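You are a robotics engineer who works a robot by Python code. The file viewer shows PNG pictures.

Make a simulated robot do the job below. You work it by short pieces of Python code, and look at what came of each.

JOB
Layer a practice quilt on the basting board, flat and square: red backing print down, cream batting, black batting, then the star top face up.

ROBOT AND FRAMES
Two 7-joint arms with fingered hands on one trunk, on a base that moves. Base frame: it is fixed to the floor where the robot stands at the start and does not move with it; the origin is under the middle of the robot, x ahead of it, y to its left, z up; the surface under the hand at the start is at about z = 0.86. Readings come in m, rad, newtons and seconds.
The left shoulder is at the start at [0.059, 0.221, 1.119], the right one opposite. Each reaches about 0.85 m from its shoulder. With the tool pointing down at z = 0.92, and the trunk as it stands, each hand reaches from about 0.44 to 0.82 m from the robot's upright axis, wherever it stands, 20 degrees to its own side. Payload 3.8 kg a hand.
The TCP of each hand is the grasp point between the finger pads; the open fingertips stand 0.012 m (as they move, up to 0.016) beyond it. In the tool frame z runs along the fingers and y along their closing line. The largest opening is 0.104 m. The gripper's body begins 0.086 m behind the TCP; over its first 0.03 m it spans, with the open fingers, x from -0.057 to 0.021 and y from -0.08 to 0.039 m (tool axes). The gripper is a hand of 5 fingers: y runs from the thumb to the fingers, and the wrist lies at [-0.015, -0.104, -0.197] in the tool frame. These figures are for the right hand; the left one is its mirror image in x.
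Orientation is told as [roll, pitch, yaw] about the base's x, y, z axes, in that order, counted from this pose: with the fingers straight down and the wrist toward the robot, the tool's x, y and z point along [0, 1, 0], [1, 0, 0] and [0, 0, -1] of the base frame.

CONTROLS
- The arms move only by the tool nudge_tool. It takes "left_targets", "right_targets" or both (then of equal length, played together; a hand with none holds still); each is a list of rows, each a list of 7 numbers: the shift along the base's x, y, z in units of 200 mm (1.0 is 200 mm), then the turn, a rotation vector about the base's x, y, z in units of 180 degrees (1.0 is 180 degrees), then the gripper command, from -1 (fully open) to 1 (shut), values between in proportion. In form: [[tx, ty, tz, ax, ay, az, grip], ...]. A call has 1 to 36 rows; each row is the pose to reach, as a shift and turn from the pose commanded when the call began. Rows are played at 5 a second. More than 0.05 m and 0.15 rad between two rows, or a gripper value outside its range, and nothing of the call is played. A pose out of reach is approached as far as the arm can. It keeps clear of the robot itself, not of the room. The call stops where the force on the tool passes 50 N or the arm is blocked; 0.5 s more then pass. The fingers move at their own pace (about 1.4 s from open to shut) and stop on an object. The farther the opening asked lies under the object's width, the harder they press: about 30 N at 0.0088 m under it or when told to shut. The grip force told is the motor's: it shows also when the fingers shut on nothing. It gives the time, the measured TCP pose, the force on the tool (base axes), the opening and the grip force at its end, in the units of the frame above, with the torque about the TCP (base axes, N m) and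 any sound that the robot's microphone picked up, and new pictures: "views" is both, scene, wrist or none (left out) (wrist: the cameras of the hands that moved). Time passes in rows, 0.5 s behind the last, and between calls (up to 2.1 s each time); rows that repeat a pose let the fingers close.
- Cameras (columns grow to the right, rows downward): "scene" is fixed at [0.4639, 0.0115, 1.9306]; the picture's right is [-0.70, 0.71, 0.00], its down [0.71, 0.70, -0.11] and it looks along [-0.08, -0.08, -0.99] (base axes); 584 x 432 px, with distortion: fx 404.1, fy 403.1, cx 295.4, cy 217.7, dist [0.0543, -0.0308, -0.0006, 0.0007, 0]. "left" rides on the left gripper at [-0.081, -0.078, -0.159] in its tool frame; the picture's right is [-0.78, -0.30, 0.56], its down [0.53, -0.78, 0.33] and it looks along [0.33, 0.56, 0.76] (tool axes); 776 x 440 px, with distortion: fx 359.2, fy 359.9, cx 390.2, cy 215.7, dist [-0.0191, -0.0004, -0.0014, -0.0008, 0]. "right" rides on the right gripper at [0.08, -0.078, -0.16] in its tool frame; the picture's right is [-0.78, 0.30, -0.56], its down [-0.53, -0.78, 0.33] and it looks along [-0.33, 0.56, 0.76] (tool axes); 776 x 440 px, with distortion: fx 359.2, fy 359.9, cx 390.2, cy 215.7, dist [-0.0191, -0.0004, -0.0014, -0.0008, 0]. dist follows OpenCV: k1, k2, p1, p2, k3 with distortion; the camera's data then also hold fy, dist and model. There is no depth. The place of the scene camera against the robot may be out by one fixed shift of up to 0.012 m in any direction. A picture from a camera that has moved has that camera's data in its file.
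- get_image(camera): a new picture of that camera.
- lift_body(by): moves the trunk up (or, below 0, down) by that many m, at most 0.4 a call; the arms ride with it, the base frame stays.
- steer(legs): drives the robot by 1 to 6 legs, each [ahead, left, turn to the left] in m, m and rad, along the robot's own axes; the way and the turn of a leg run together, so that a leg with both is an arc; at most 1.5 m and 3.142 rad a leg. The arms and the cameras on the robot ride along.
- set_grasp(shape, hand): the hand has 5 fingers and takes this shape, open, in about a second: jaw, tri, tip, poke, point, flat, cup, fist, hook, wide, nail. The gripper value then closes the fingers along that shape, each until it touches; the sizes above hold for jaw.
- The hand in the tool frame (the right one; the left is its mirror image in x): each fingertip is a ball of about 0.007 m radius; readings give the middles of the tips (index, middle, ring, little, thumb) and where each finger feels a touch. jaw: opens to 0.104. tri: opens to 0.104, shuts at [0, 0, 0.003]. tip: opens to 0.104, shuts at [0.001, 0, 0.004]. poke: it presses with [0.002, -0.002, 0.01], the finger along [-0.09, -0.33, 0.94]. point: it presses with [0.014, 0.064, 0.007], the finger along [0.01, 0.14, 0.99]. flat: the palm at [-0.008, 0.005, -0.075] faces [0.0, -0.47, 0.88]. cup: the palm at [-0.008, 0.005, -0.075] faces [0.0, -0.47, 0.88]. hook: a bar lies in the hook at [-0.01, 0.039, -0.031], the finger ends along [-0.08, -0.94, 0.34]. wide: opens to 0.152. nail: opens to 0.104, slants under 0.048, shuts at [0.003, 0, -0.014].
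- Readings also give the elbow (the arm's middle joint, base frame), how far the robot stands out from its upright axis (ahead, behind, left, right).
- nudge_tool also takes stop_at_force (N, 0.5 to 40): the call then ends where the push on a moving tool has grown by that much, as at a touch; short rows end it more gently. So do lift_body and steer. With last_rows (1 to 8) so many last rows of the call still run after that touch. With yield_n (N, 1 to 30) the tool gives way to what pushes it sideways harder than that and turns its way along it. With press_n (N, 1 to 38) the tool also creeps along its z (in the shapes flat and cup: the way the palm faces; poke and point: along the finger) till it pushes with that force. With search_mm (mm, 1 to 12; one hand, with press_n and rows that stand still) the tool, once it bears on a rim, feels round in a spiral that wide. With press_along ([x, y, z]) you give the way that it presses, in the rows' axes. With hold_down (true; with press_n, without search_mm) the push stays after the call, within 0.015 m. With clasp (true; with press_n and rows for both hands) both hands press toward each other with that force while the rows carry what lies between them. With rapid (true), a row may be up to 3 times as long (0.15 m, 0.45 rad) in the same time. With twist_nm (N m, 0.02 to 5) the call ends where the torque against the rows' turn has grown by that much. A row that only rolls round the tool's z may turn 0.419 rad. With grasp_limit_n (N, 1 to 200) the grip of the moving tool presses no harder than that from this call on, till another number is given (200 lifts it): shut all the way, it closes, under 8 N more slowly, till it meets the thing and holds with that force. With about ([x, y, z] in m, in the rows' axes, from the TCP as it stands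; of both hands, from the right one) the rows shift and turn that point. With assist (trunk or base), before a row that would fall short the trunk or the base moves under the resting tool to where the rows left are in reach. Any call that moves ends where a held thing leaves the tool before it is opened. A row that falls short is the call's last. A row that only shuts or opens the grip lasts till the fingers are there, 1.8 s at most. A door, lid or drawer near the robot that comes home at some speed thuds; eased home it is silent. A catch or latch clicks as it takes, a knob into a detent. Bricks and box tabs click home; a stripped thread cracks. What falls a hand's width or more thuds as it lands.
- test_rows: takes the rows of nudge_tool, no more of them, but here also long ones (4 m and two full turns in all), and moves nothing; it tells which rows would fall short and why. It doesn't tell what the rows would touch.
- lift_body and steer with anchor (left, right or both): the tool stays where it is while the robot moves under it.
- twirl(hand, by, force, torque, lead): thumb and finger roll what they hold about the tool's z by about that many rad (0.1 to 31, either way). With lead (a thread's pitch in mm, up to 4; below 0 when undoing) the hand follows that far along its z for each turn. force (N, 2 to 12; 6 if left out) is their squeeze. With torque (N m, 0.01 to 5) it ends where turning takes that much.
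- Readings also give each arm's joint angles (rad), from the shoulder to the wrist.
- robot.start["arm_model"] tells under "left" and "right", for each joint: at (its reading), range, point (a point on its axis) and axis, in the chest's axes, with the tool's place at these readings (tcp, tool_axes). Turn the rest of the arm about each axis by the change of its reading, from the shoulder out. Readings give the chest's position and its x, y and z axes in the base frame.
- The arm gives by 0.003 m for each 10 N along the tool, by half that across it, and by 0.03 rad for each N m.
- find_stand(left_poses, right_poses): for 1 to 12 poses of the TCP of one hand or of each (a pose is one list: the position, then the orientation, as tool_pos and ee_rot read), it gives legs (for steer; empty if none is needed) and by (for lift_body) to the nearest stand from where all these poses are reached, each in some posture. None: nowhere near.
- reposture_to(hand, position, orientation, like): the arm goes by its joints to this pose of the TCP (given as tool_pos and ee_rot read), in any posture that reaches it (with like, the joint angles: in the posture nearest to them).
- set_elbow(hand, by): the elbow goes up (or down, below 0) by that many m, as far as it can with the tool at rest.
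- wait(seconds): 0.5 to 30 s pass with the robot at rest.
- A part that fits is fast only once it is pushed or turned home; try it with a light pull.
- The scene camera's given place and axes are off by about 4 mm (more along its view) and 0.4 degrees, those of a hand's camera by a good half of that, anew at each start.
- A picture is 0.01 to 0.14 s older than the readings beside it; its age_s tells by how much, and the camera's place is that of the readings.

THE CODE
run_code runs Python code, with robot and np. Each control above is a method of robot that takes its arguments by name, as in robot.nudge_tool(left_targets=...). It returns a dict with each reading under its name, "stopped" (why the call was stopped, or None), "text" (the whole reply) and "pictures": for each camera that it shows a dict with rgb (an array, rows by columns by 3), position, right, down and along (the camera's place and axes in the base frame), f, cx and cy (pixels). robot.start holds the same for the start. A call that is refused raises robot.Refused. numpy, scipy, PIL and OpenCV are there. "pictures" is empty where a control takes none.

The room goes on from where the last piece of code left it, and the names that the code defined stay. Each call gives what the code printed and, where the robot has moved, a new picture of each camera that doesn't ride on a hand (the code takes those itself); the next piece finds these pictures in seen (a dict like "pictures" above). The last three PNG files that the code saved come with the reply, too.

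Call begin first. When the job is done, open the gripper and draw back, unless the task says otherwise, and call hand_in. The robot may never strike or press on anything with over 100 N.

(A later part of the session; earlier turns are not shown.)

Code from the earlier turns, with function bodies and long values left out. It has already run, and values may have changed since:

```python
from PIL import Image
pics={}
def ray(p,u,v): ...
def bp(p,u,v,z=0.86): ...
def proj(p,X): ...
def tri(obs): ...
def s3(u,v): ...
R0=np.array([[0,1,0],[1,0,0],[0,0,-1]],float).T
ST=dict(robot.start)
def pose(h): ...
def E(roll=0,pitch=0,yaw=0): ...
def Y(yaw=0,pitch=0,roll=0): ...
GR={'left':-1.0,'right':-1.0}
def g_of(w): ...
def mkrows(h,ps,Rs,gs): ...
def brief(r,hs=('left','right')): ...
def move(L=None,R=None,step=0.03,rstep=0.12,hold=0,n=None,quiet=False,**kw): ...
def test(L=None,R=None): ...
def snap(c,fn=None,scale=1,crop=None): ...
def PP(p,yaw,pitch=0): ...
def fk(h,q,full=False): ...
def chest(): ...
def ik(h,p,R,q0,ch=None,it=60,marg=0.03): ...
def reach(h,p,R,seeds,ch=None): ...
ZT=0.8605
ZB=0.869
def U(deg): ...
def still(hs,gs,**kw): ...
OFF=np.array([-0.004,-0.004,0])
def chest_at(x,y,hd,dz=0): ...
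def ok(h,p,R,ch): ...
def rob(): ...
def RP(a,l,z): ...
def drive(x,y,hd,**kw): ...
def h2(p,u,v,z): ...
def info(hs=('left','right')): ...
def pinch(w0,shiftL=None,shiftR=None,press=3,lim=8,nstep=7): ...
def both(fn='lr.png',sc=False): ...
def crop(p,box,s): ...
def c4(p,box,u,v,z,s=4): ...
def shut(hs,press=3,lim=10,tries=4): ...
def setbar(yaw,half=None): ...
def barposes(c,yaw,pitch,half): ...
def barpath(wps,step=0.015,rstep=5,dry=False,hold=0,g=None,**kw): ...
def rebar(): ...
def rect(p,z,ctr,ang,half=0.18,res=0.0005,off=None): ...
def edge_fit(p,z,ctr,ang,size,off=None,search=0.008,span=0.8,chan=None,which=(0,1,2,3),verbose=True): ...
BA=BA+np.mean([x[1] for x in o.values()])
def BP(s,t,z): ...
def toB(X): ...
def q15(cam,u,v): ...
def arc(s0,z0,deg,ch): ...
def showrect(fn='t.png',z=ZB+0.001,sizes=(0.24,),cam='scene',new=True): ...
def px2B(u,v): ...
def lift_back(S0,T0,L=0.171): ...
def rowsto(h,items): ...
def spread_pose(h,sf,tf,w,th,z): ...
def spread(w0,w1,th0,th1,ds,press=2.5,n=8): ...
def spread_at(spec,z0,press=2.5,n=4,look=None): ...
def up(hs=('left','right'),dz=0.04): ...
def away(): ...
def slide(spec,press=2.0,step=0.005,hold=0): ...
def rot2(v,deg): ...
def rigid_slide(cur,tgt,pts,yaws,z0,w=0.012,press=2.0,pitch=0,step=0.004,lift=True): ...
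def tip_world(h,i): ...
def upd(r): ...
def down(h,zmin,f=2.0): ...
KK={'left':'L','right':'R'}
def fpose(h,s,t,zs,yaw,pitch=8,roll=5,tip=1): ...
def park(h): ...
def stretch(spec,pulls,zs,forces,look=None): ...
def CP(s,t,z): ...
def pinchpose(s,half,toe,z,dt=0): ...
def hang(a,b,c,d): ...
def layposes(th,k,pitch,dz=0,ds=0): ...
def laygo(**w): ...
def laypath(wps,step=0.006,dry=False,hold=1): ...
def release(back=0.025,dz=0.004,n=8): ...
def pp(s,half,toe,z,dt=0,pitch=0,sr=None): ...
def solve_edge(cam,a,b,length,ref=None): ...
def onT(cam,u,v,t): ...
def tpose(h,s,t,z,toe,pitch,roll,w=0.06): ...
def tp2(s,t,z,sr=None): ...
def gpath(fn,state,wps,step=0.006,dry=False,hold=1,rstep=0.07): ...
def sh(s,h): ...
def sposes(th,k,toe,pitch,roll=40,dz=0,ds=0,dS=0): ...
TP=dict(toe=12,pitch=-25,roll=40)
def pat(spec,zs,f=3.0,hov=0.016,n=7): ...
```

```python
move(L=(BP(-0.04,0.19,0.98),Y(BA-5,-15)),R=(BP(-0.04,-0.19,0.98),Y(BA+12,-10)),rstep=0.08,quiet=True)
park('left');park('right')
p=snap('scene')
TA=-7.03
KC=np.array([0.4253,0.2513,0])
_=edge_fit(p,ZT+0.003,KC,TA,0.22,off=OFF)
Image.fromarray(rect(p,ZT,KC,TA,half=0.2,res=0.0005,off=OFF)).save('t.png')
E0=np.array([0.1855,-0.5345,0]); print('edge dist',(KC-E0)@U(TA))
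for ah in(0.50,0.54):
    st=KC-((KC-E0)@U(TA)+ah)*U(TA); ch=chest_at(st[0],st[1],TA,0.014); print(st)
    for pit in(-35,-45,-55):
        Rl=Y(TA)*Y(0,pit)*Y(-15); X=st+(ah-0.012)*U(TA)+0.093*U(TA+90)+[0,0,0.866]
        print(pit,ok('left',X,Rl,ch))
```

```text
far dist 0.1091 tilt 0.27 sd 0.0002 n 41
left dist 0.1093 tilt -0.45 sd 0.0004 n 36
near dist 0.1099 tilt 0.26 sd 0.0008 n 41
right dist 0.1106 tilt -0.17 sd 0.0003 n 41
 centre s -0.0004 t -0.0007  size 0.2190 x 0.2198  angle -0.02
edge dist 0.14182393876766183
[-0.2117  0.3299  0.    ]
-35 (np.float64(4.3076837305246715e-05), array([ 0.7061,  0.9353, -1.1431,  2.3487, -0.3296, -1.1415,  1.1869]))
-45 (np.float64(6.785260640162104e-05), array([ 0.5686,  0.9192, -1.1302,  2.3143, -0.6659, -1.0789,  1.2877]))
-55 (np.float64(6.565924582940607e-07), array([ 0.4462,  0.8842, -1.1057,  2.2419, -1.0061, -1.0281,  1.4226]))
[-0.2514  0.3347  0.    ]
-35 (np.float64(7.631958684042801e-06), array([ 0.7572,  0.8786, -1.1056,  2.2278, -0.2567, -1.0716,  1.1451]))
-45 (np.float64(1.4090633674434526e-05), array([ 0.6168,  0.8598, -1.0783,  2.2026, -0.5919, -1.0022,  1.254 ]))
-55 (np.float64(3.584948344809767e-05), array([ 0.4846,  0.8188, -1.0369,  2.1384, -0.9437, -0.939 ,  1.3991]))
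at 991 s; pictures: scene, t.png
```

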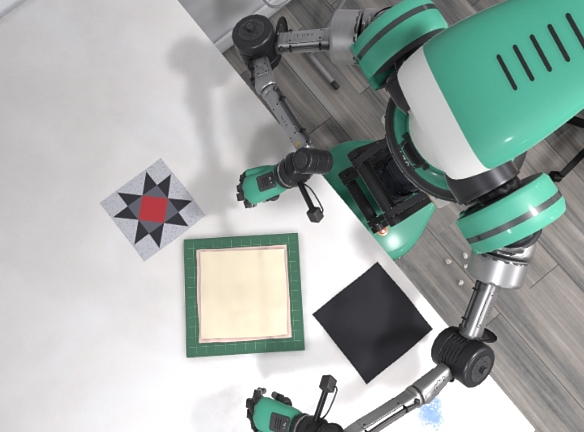

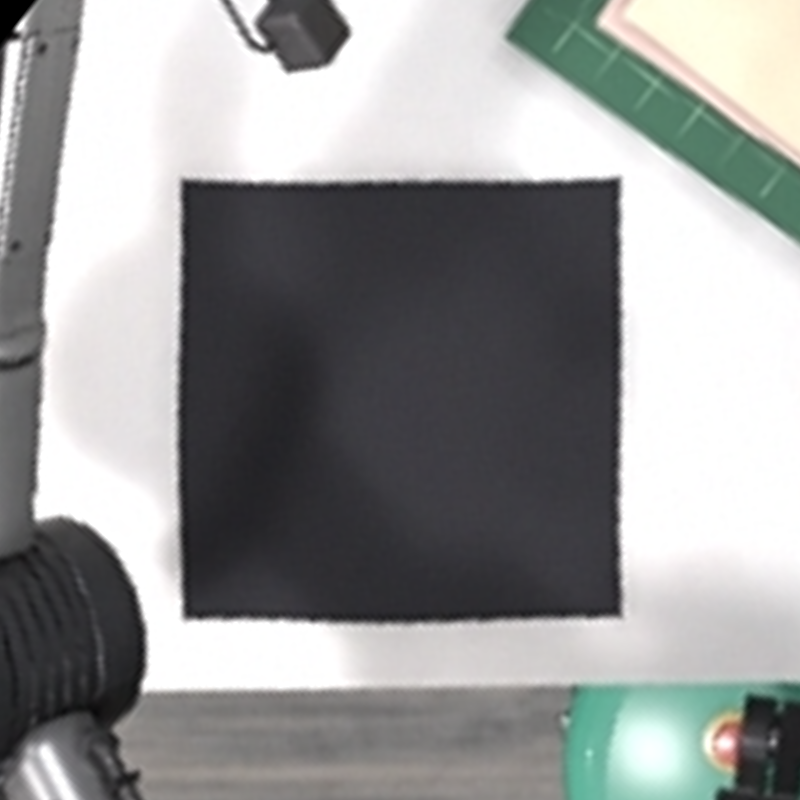

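```python
def KP(s,t,z): return KC+s*U(TA)+t*U(TA+90)+[0,0,z]
def toK(X): d=np.array(X)-KC; return np.array([d@U(TA),d@U(TA+90),d[2]])
print(h2(pics['scene'],1075,228,0.03))
move(L=(RP(0.58,0.14,1.0),Y(-15-12,-10)),R=(RP(0.58,-0.14,1.0),Y(-15+12,-10)),quiet=True)
drive(-0.232,0.332,-7)
move(L=(KP(-0.10,0.12,0.97),Y(TA-12,-10)),R=(KP(-0.10,-0.12,0.97),Y(TA+12,-10)))
snap('scene','s.png',2);both()
```

```text
[-0.8614  0.3266  0.03  ]
robot (array([-0.2065,  0.2972,  0.    ]), np.float64(-15.01149423242757)) stopped in leg 1: the robot was blocked (the scanner: something stands in the base's way); the commanded pose is now the measured one
left p [0.3415 0.3853 0.9693] rot [  0.1 -10.5 -18.9] F [1.3, -1.3, 0.4] w 0.0123 gf 0.0
right p [0.313  0.1457 0.9692] rot [ -0.1 -10.    4.9] F [0.7, 0.3, 0.4] w 0.0108 gf 0.1
at 1000 s; pictures: scene, s.png, lr.png
```

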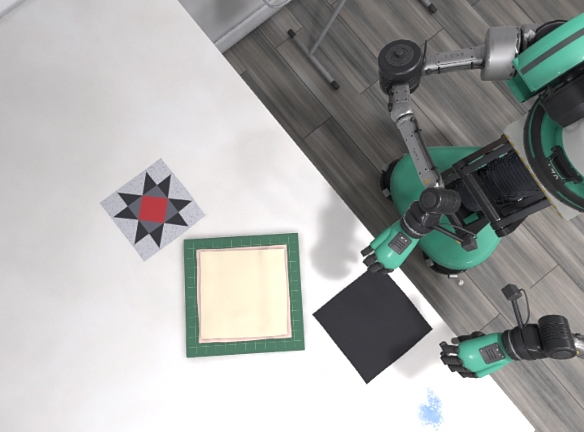

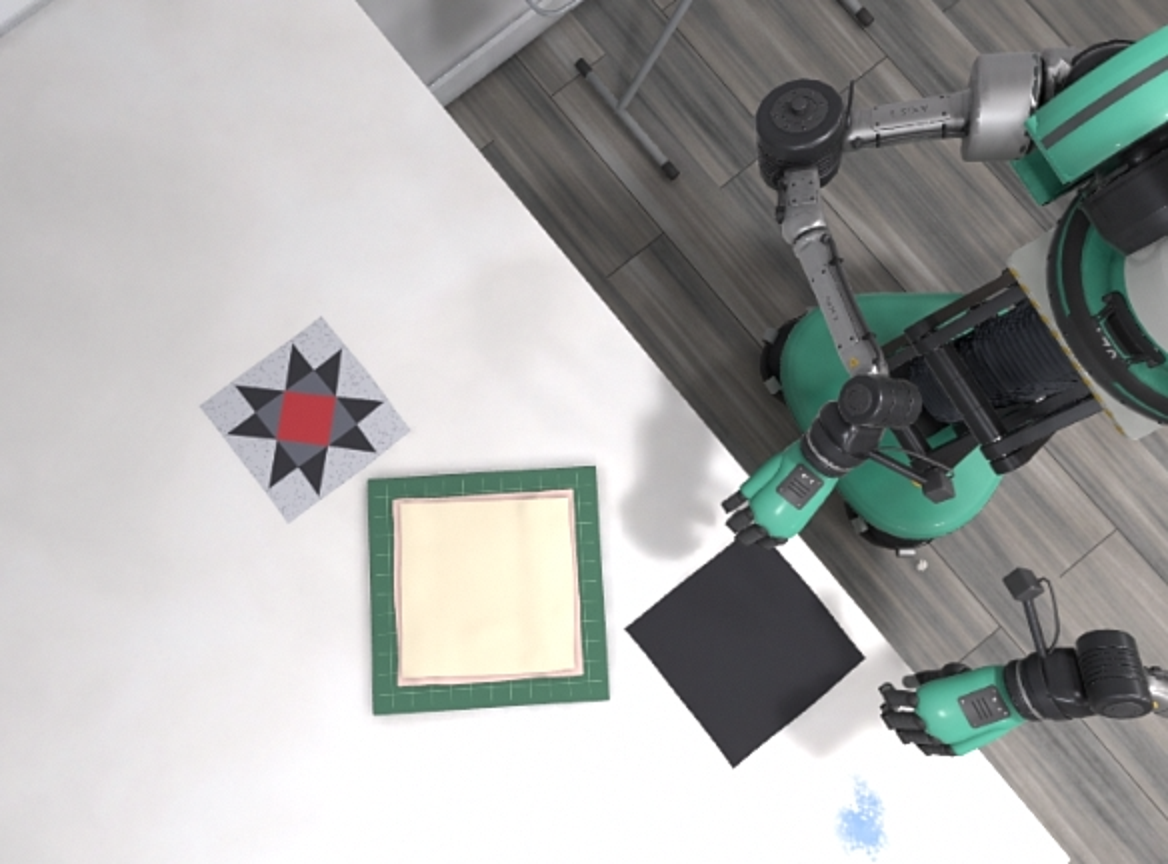

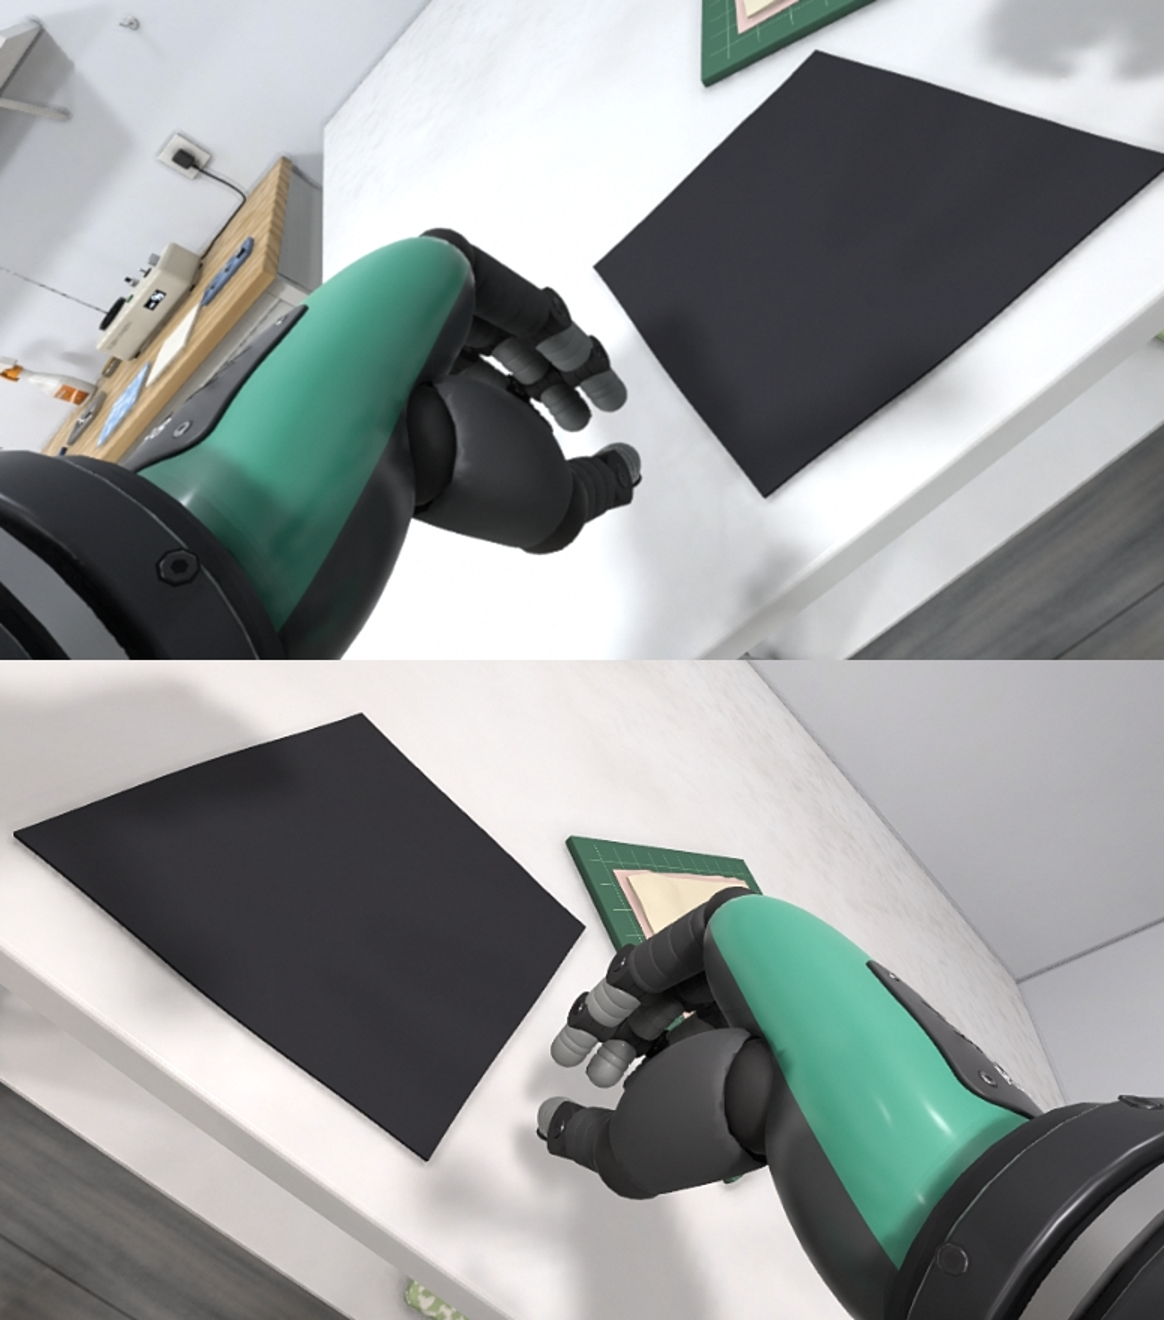

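```python
print(ST.get('stands out'),ST['left_elbow'],ST['right_elbow'])
a=rect(pics['left'],ZT,KP(-0.05,0,0),TA,half=0.16,res=0.0005);b=rect(pics['right'],ZT,KP(-0.05,0,0),TA,half=0.16,res=0.0005)
im=np.concatenate([a,b],1).astype(float); im=np.clip((im-120)*1.9,0,255).astype(np.uint8)
Image.fromarray(im).save('t.png')
for c in('left','right'):
    print(c); _=edge_fit(pics[c],ZT+0.002,KC,TA,0.22)
```

```text
[0.591, 0.366, 0.563, 0.435] [0.0667, 0.7236, 1.0528] [-0.0125, -0.1346, 1.0578]
left
far dist 0.1091 tilt 0.79 sd 0.0003 n 41
left dist 0.1090 tilt -0.02 sd 0.0005 n 36
near dist 0.1111 tilt 0.66 sd 0.0008 n 41
right dist 0.1102 tilt 0.36 sd 0.0003 n 41
 centre s -0.0010 t -0.0006  size 0.2201 x 0.2192  angle 0.45
right
far dist 0.1100 tilt 0.46 sd 0.0003 n 41
left dist 0.1082 tilt -0.25 sd 0.0005 n 36
near dist 0.1086 tilt 0.30 sd 0.0008 n 41
right dist 0.1096 tilt 0.00 sd 0.0003 n 41
 centre s 0.0007 t -0.0007  size 0.2186 x 0.2178  angle 0.13
at 1000 s; pictures: t.png
```

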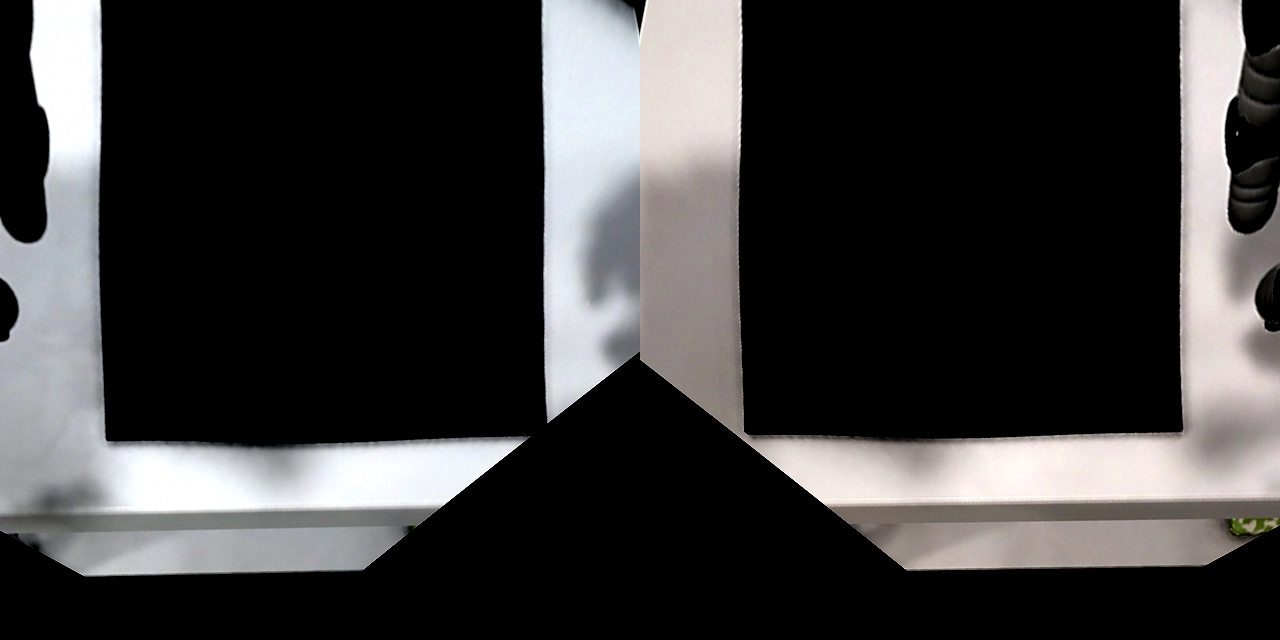

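```python
def kp(s,half,toe,z,pitch=0): return dict(L=(KP(s,half,z),Y(TA)*Y(0,pitch)*Y(-toe)),R=(KP(s,-half,z),Y(TA)*Y(0,pitch)*Y(toe)))
move(**kp(-0.02,0.088,15,0.915),hold=1,quiet=True)
move(**kp(-0.02,0.088,15,0.881),step=0.009,quiet=True)
for h in('left','right'): down(h,0.868,2.0)
n=16;a_={}
for h,d in(('left',-0.064),('right',-0.062)):
    a_[h+'_targets']=[list(d*U(TA)*i/n/0.2)+[0,0,0,GR[h]] for i in range(1,n+1)]
r=upd(robot.nudge_tool(**a_,press_n=2.0));brief(r)
up(dz=0.04)
move(**kp(-0.13,0.13,10,0.95,-20),quiet=True)
Image.fromarray(rect(snap('scene'),ZT,KP(-0.05,0,0),TA,half=0.2,res=0.0005,off=OFF)).save('t.png')
both()
```

```text
down left z 0.8754 touch [-0.5, 0.0, 1.2]
down right z 0.8745 touch [-0.2, -0.7, 1.5]
left p [0.3534 0.3478 0.8744] rot [  0.3   0.1 -22.1] F [0.5, 0.0, 1.9] w 0.01 gf 0.0
right p [0.3333 0.1744 0.8752] rot [ 0.2 -0.1  8.3] F [1.0, -0.5, 1.5] w 0.0124 gf 0.2
at 1014 s; pictures: scene, t.png, lr.png
```

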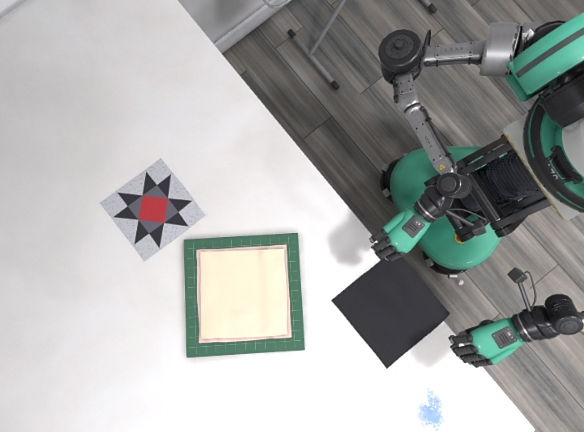

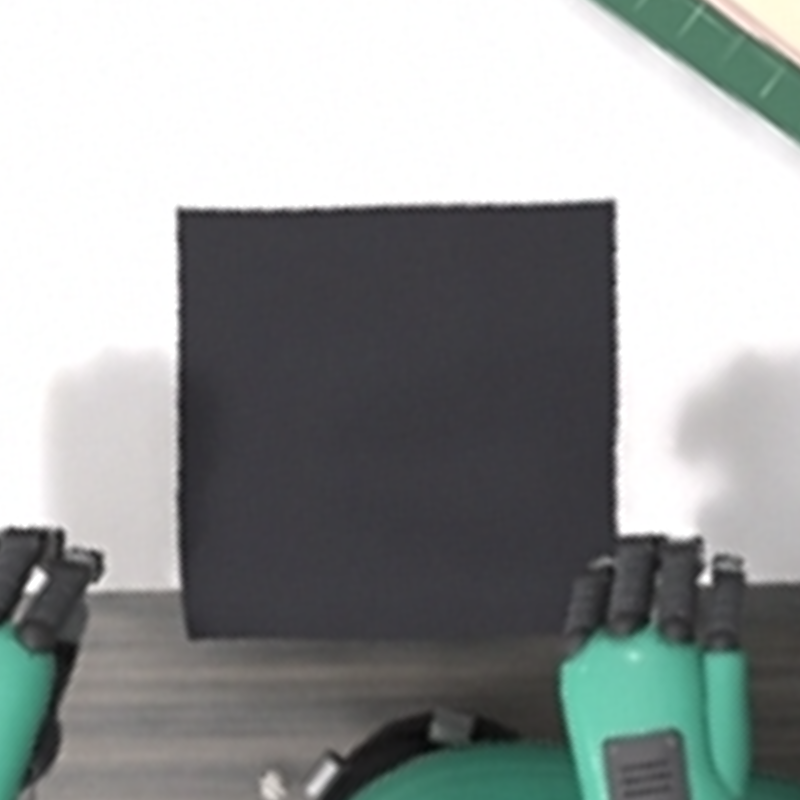

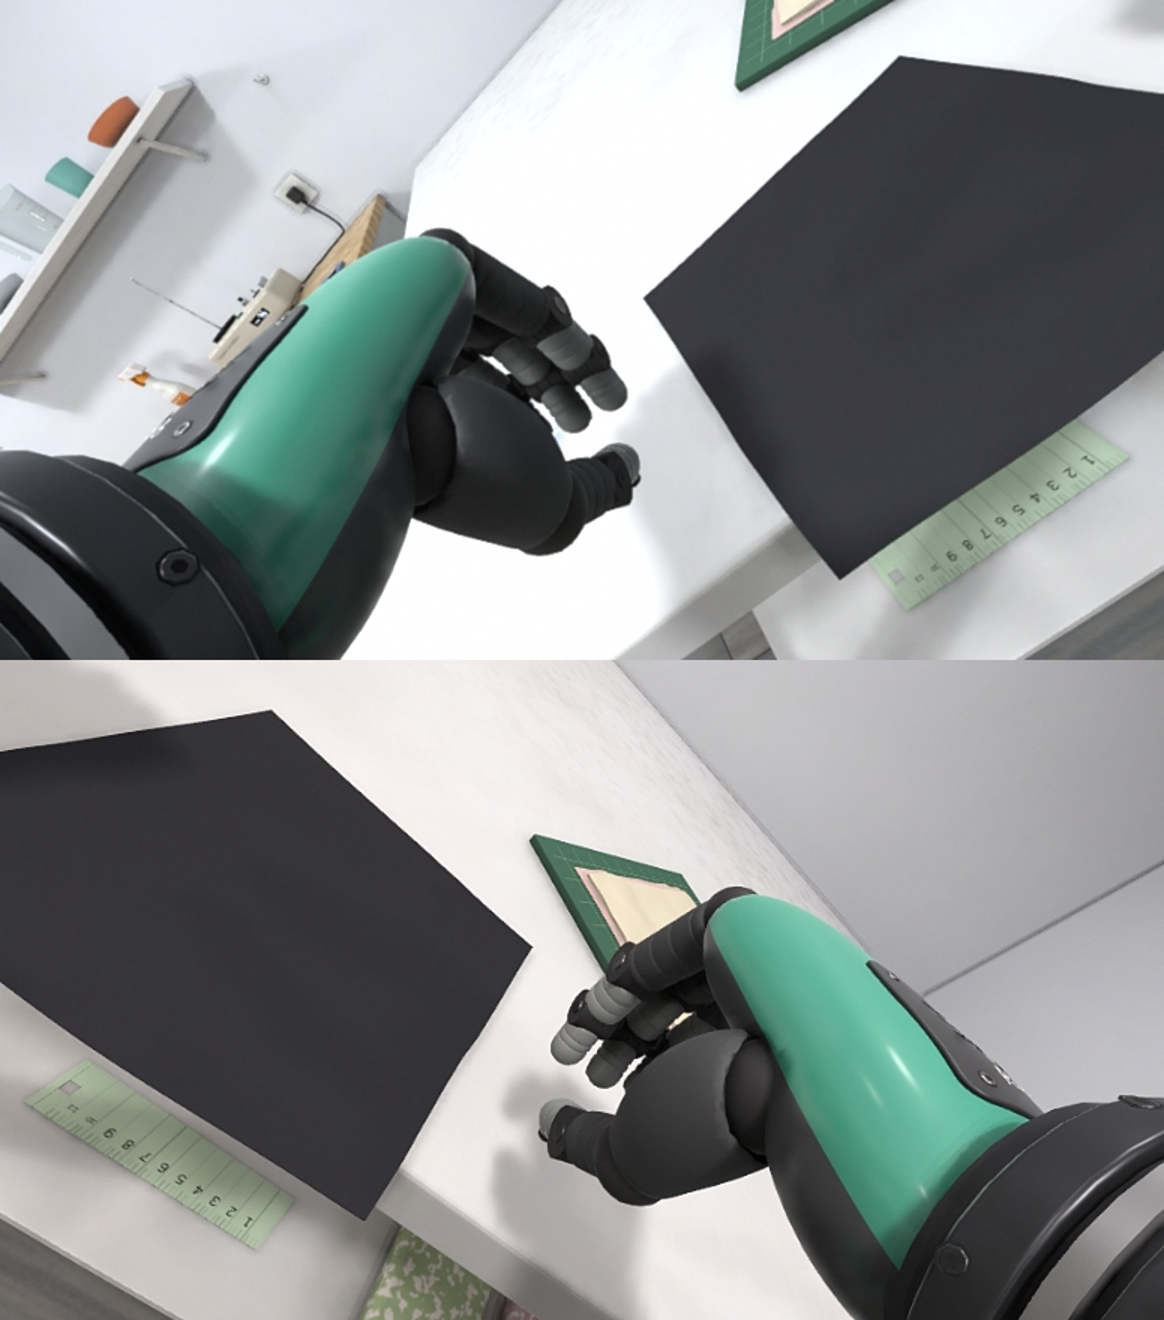

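```python
def epose(h,s,t,z,w,pitch=-45,toe=17,F=None,A=None):
    """thumb-tip centre at (s,t,z) of frame F; toe about the tool axis"""
    F=F or KP; A=TA if A is None else A
    sg=1 if h=='left' else -1
    R=Y(A)*Y(0,pitch)*Y(-sg*toe)
    off=R.as_matrix()@R0@np.array([0,-(w/2+0.008),0.003])
    return (F(s,t,z)-off,R)
def ep(s,half,z,w,dt=0.0015,**k): return dict(L=epose('left',s-0.0012,dt+half,z,w,**k)+(g_of(w) if w>0 else 1.0,),R=epose('right',s+0.0012,dt-half,z,w,**k)+(g_of(w) if w>0 else 1.0,))
P=ep(-0.205,0.095,0.833,0.055); test(P['L'],P['R'])
move(**ep(-0.205,0.098,0.90,0.055),rstep=0.08,hold=1,quiet=True)
move(**ep(-0.195,0.095,0.833,0.055),step=0.008,stop_at_force=5)
info();print([toK(tip_world(h,4)) for h in('left','right')],[toK(tip_world(h,0)) for h in('left','right')],ST['left_joint angles'],ST['right_joint angles'])
both()
```

```text
left hand would fall short: row 1 (row 1: joint 4 at its end (1 is at the shoulder); short by 0.105 m and 0.401 rad; another posture of the arm reaches the last pose; with assist the robot looks for a place from which the rows are in reach)
left fingertips at the last pose, as now bent (base frame): [[0.261, 0.349, 0.863], [0.267, 0.364, 0.866], [0.27, 0.38, 0.873], [0.267, 0.393, 0.886], [0.245, 0.364, 0.846]]
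right fingertips at the last pose, as now bent (base frame): [[0.246, 0.2, 0.866], [0.248, 0.183, 0.869], [0.247, 0.168, 0.876], [0.24, 0.154, 0.889], [0.227, 0.188, 0.85]]
!! left hand out of reach, approached as far as the arm can: row 1 (row 1: joint 4 at its end (1 is at the shoulder); short by 0.007 m and 0.035 rad)
!! left hand out of reach, approached as far as the arm can: row 1 (row 1: joint 4 at its end (1 is at the shoulder); short by 0.006 m and 0.017 rad)
left p [0.3093 0.3928 0.9455] rot [  4.6 -21.9 -18.7] F [0.1, -0.1, 0.6] w 0.0541 gf 0.1
right p [0.2697 0.1506 0.9393] rot [ -5.7 -25.2   6. ] F [0.3, 0.2, -0.1] w 0.054 gf 0.1
left w 0.0541 gf 0.1 idx [-0.0059, 0.034, 0.004] mid [0.0106, 0.0334, 0.0051] th [-0.0001, -0.0355, 0.0033] elb [0.0309, 0.7535, 1.075]
right w 0.054 gf 0.1 idx [0.006, 0.0335, 0.0036] mid [-0.0112, 0.0335, 0.004] th [-0.001, -0.0358, 0.0031] elb [-0.0535, -0.1551, 1.0246]
[array([-0.1635,  0.1328,  0.9292]), array([-0.1721, -0.1273,  0.9214])] [array([-0.101 ,  0.1141,  0.9541]), array([-0.1121, -0.1063,  0.9498])] [0.602, 1.367, -0.593, 2.51, 0.407, -1.164, 1.136] [1.216, 0.733, -1.286, 2.281, 0.229, -1.328, 1.117]
at 1016 s; pictures: scene, lr.png
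```

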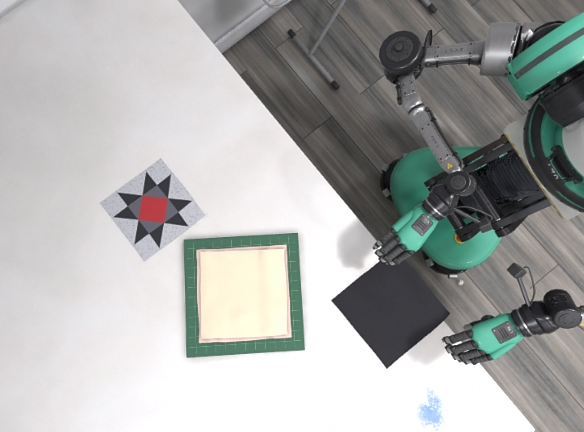

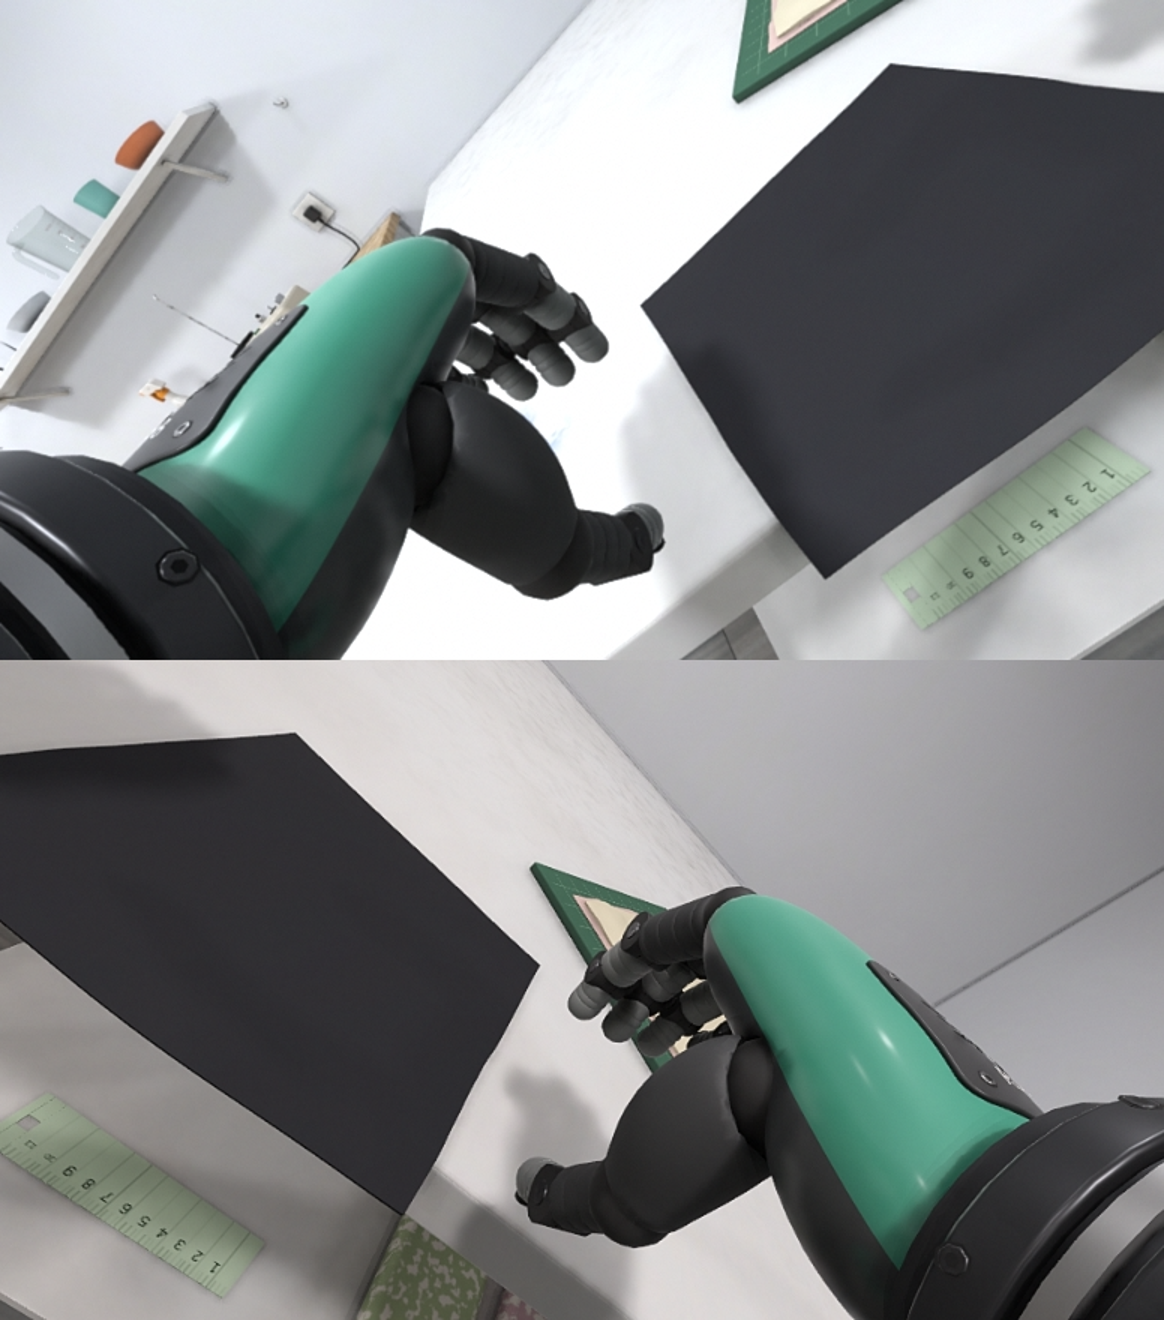

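```python
move(**kp(-0.11,0.13,10,0.96,-15),quiet=True)
print({k:v for k,v in ST.items() if 'chest' in k})
r=upd(robot.steer(legs=[[0,0,float(np.radians(9))]])); print(rob(),r['stopped'])
r=upd(robot.lift_body(by=0.08)); print(r['text'][:600])
print({k:v for k,v in ST.items() if 'chest' in k}); print(pose('left')[0],pose('right')[0])
for P in(ep(-0.205,0.098,0.88,0.055),ep(-0.195,0.095,0.833,0.055)): test(P['L'],P['R'])
```

```text
{'chest position': [-0.1899, 0.2905, 1.1382], 'chest axes': [[0.9542, -0.2546, -0.1574], [0.2578, 0.9662, 0.0], [0.152, -0.0405, 0.9875]]}
(array([-0.2054,  0.2928,  0.    ]), np.float64(-13.006141949469688)) stopped in leg 1: the robot was blocked (the scanner: something stands in the base's way); the commanded pose is now the measured one
time_s: 1020.7
left_tool_pos: [0.3282, 0.4079, 1.0389]
left_ee_rot: [0.043, -0.253, -0.272]
left_wrist_force: [0.1, 0.9, 0.1]
left_wrist_torque: [0.02, 0.0, 0.02]
left_grip_width: 0.0541
left_gripper_force: 0.0
left_shape: jaw
left_fingertips: [[-0.0059, 0.034, 0.004], [0.0106, 0.0334, 0.0051], [0.0279, 0.0348, 0.0004], [0.0423, 0.0372, -0.0124], [-0.0001, -0.0355, 0.0033]]
left_joint angles: [0.539, 1.028, -0.407, 2.279, 0.595, -1.347, 0.766]
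left_elbow: [0.0262, 0.7197, 1.0866]
right_tool_pos: [0.3049, 0.1497, 1.0399]
right_ee_rot: [-0.048, -0.253, 0.086]
right_wrist_force: [-0.5, 0.5, -0.7]
{'chest position': [-0.2131, 0.2968, 1.2205], 'chest axes': [[0.9706, -0.2295, -0.0727], [0.2301, 0.9732, -0.0001], [0.0708, -0.0166, 0.9974]]}
[0.3282 0.4079 1.0389] [0.3049 0.1497 1.0399]
every row is in reach
left fingertips at the last pose, as now bent (base frame): [[0.278, 0.344, 0.926], [0.283, 0.36, 0.929], [0.286, 0.376, 0.936], [0.284, 0.389, 0.949], [0.234, 0.377, 0.88]]
right fingertips at the last pose, as now bent (base frame): [[0.261, 0.201, 0.926], [0.262, 0.184, 0.93], [0.261, 0.169, 0.937], [0.256, 0.155, 0.95], [0.211, 0.181, 0.881]]
every row is in reach
left fingertips at the last pose, as now bent (base frame): [[0.288, 0.34, 0.879], [0.292, 0.356, 0.882], [0.296, 0.372, 0.889], [0.293, 0.385, 0.902], [0.244, 0.372, 0.833]]
right fingertips at the last pose, as now bent (base frame): [[0.271, 0.202, 0.879], [0.272, 0.186, 0.883], [0.272, 0.171, 0.89], [0.266, 0.157, 0.903], [0.221, 0.182, 0.834]]
at 1021 s; pictures: scene
```

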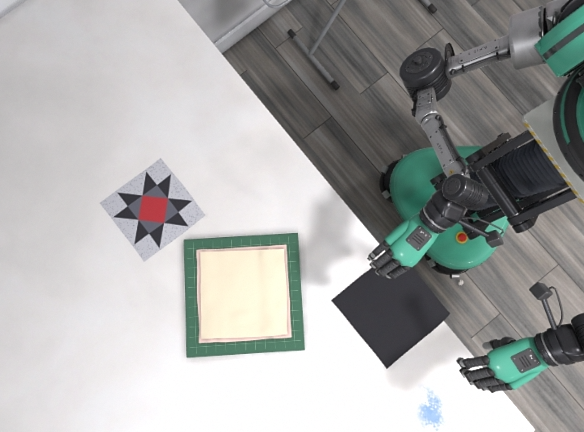

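```python
move(**ep(-0.20,0.11,0.94,0.055,pitch=-30),rstep=0.08,quiet=True)
move(**ep(-0.205,0.098,0.88,0.055),rstep=0.08,step=0.015,hold=1,quiet=True)
print(ST['left_joint angles'],ST['right_joint angles'])
move(**ep(-0.195,0.095,0.833,0.055),step=0.008,stop_at_force=5)
info();print([toK(tip_world(h,4)) for h in('left','right')],[toK(tip_world(h,0)) for h in('left','right')],ST['left_joint angles'],ST['right_joint angles'])
both()
```

```text
[-0.182, 0.894, -0.585, 2.307, -0.89, -0.826, 1.288] [0.367, 0.623, -1.124, 2.11, -0.796, -0.941, 1.15]
!! low elbow right [-0.1784, -0.0781, 0.9726]
left p [0.2637 0.3585 0.8598] rot [ 16.5 -42.8 -30.7] F [0.3, 0.5, 0.9] w 0.0539 gf 0.1
right p [0.245  0.1904 0.8601] rot [-16.5 -42.6  16.6] F [-0.3, 0.1, 0.4] w 0.0541 gf 0.1
left w 0.0539 gf 0.1 idx [-0.0059, 0.034, 0.004] mid [0.0106, 0.0334, 0.0051] th [-0.0001, -0.0355, 0.0033] elb [-0.1047, 0.7014, 1.0038]
right w 0.0541 gf 0.1 idx [0.006, 0.0335, 0.0036] mid [-0.0112, 0.0335, 0.004] th [-0.001, -0.0358, 0.0031] elb [-0.1784, -0.0781, 0.9726]
[array([-0.195 ,  0.097 ,  0.8333]), array([-0.1932, -0.094 ,  0.8339])] [array([-0.149 ,  0.071 ,  0.8789]), array([-0.1476, -0.0669,  0.879 ])] [-0.161, 0.805, -0.625, 2.138, -1.044, -0.749, 1.403] [0.339, 0.569, -1.133, 1.944, -0.918, -0.85, 1.271]
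at 1026 s; pictures: scene, lr.png
```

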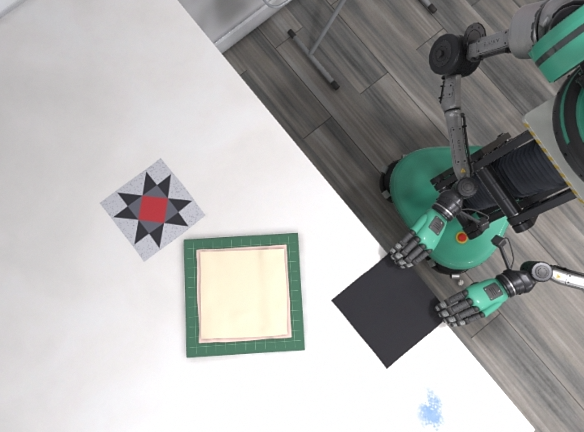

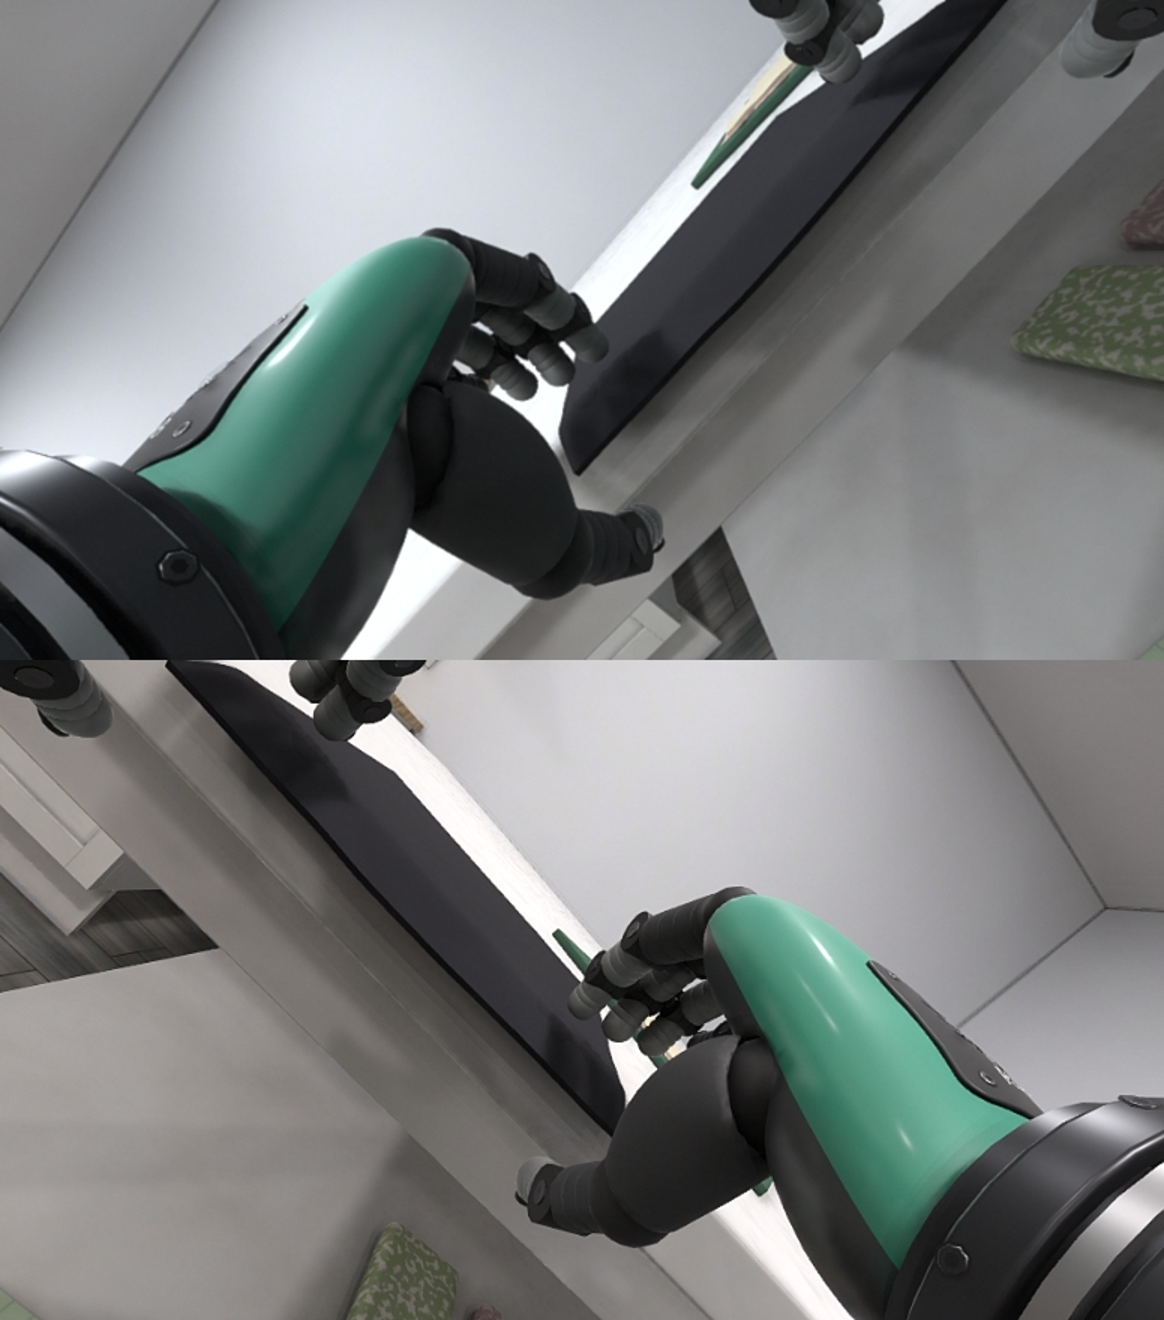

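```python
move(**ep(-0.158,0.095,0.836,0.055),step=0.004,stop_at_force=3,quiet=True)
move(**ep(-0.158,0.095,0.858,0.055),step=0.003,stop_at_force=3,hold=1)
print([toK(tip_world(h,4)) for h in('left','right')],[toK(tip_world(h,0)) for h in('left','right')])
both()
```

```text
!! low elbow right [-0.1536, -0.0732, 0.9741]
left p [0.2986 0.3532 0.8862] rot [ 16.1 -42.6 -30. ] F [-0.4, 0.1, 0.1] w 0.0539 gf 0.1
right p [0.2821 0.1859 0.8844] rot [-16.4 -42.7  16.6] F [-0.3, 0.1, 0.5] w 0.0541 gf 0.0
[array([-0.16  ,  0.0957,  0.8598]), array([-0.1558, -0.0939,  0.8581])] [array([-0.1135,  0.0702,  0.9052]), array([-0.1103, -0.0669,  0.9034])]
at 1030 s; pictures: scene, lr.png
```

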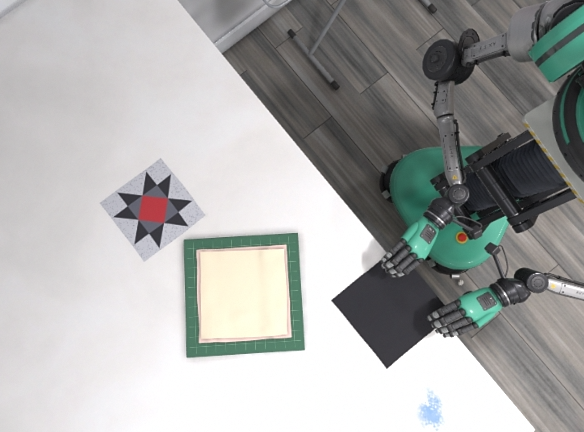

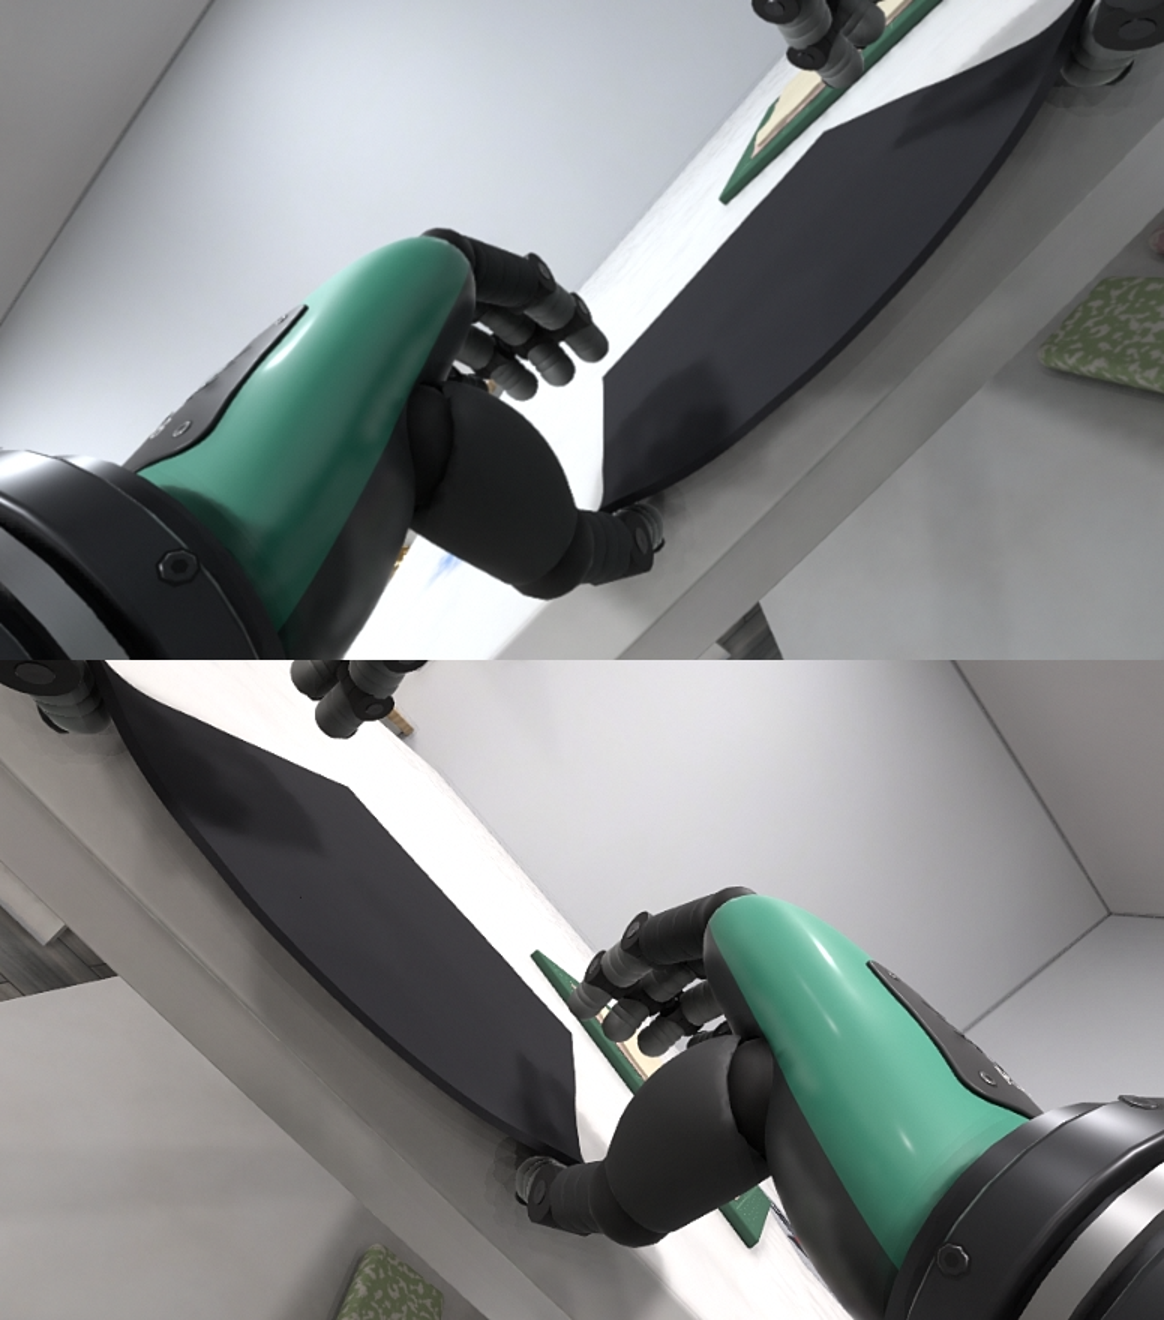

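```python
def close_on(fn,w0,n=5,hold=6,lim=8):
    """fn(f,w)->dict(L=,R=) poses at fraction f with opening w"""
    ws=[w0*(1-(i+1)/n) for i in range(n)]+[0]*hold; fs=[(i+1)/n for i in range(n)]+[1]*hold
    P=[fn(f,w) for f,w in zip(fs,ws)]
    a_={h+'_targets':mkrows(h,[p[KK[h]][0] for p in P],[p[KK[h]][1] for p in P],[g_of(w) for w in ws]) for h in('left','right')}
    r=upd(robot.nudge_tool(**a_,grasp_limit_n=lim)); GR['left']=GR['right']=1.0; brief(r); info()
close_on(lambda f,w: ep(-0.158+0.002*f,0.095,0.859+0.006*f,w),0.055)
still(('left','right'),[1.0]*3)
print([toK(tip_world(h,4)) for h in('left','right')],[toK(tip_world(h,0)) for h in('left','right')])
Image.fromarray(rect(snap('scene'),ZT,KP(-0.05,0,0),TA,half=0.2,res=0.0005,off=OFF)).save('t.png')
both()
```

```text
left p [0.2851 0.3624 0.87  ] rot [ 16.1 -42.2 -30.4] F [-0.9, -0.1, 3.2] w 0.0001 gf 7.7
right p [0.2634 0.1786 0.8725] rot [-16.3 -42.3  16.1] F [0.0, 1.0, -0.4] w 0.0001 gf 7.9
left w 0.0001 gf 7.7 idx [-0.007, 0.0041, 0.0054] mid [0.0123, 0.0016, 0.0044] th [-0.0002, -0.0107, 0.0039] elb [-0.0939, 0.7041, 1.0052]
right w 0.0001 gf 7.9 idx [0.0081, 0.0034, 0.0045] mid [-0.0106, 0.0015, 0.0037] th [0.0009, -0.0096, 0.0041] elb [-0.1687, -0.0824, 0.9752]
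left p [0.285  0.3627 0.8698] rot [ 16.2 -42.2 -30.4] F [-0.5, -1.3, 2.5] w 0.0001 gf 8.0
right p [0.2633 0.1785 0.8725] rot [-16.3 -42.3  16.1] F [0.4, 0.2, 0.4] w 0.0001 gf 8.5
   tips [-0.007, 0.0041, 0.0054] [-0.0002, -0.0107, 0.0039] touch None meanF [-1.55, -1.02, 2.34]
   tips [0.0081, 0.0034, 0.0045] [0.0009, -0.0096, 0.0041] touch None meanF [-0.16, 0.5, 0.11]
[array([-0.1575,  0.0963,  0.8598]), array([-0.1557, -0.094 ,  0.8629])] [array([-0.1478,  0.0855,  0.8673]), array([-0.148 , -0.0834,  0.8699])]
at 1034 s; pictures: scene, t.png, lr.png
```

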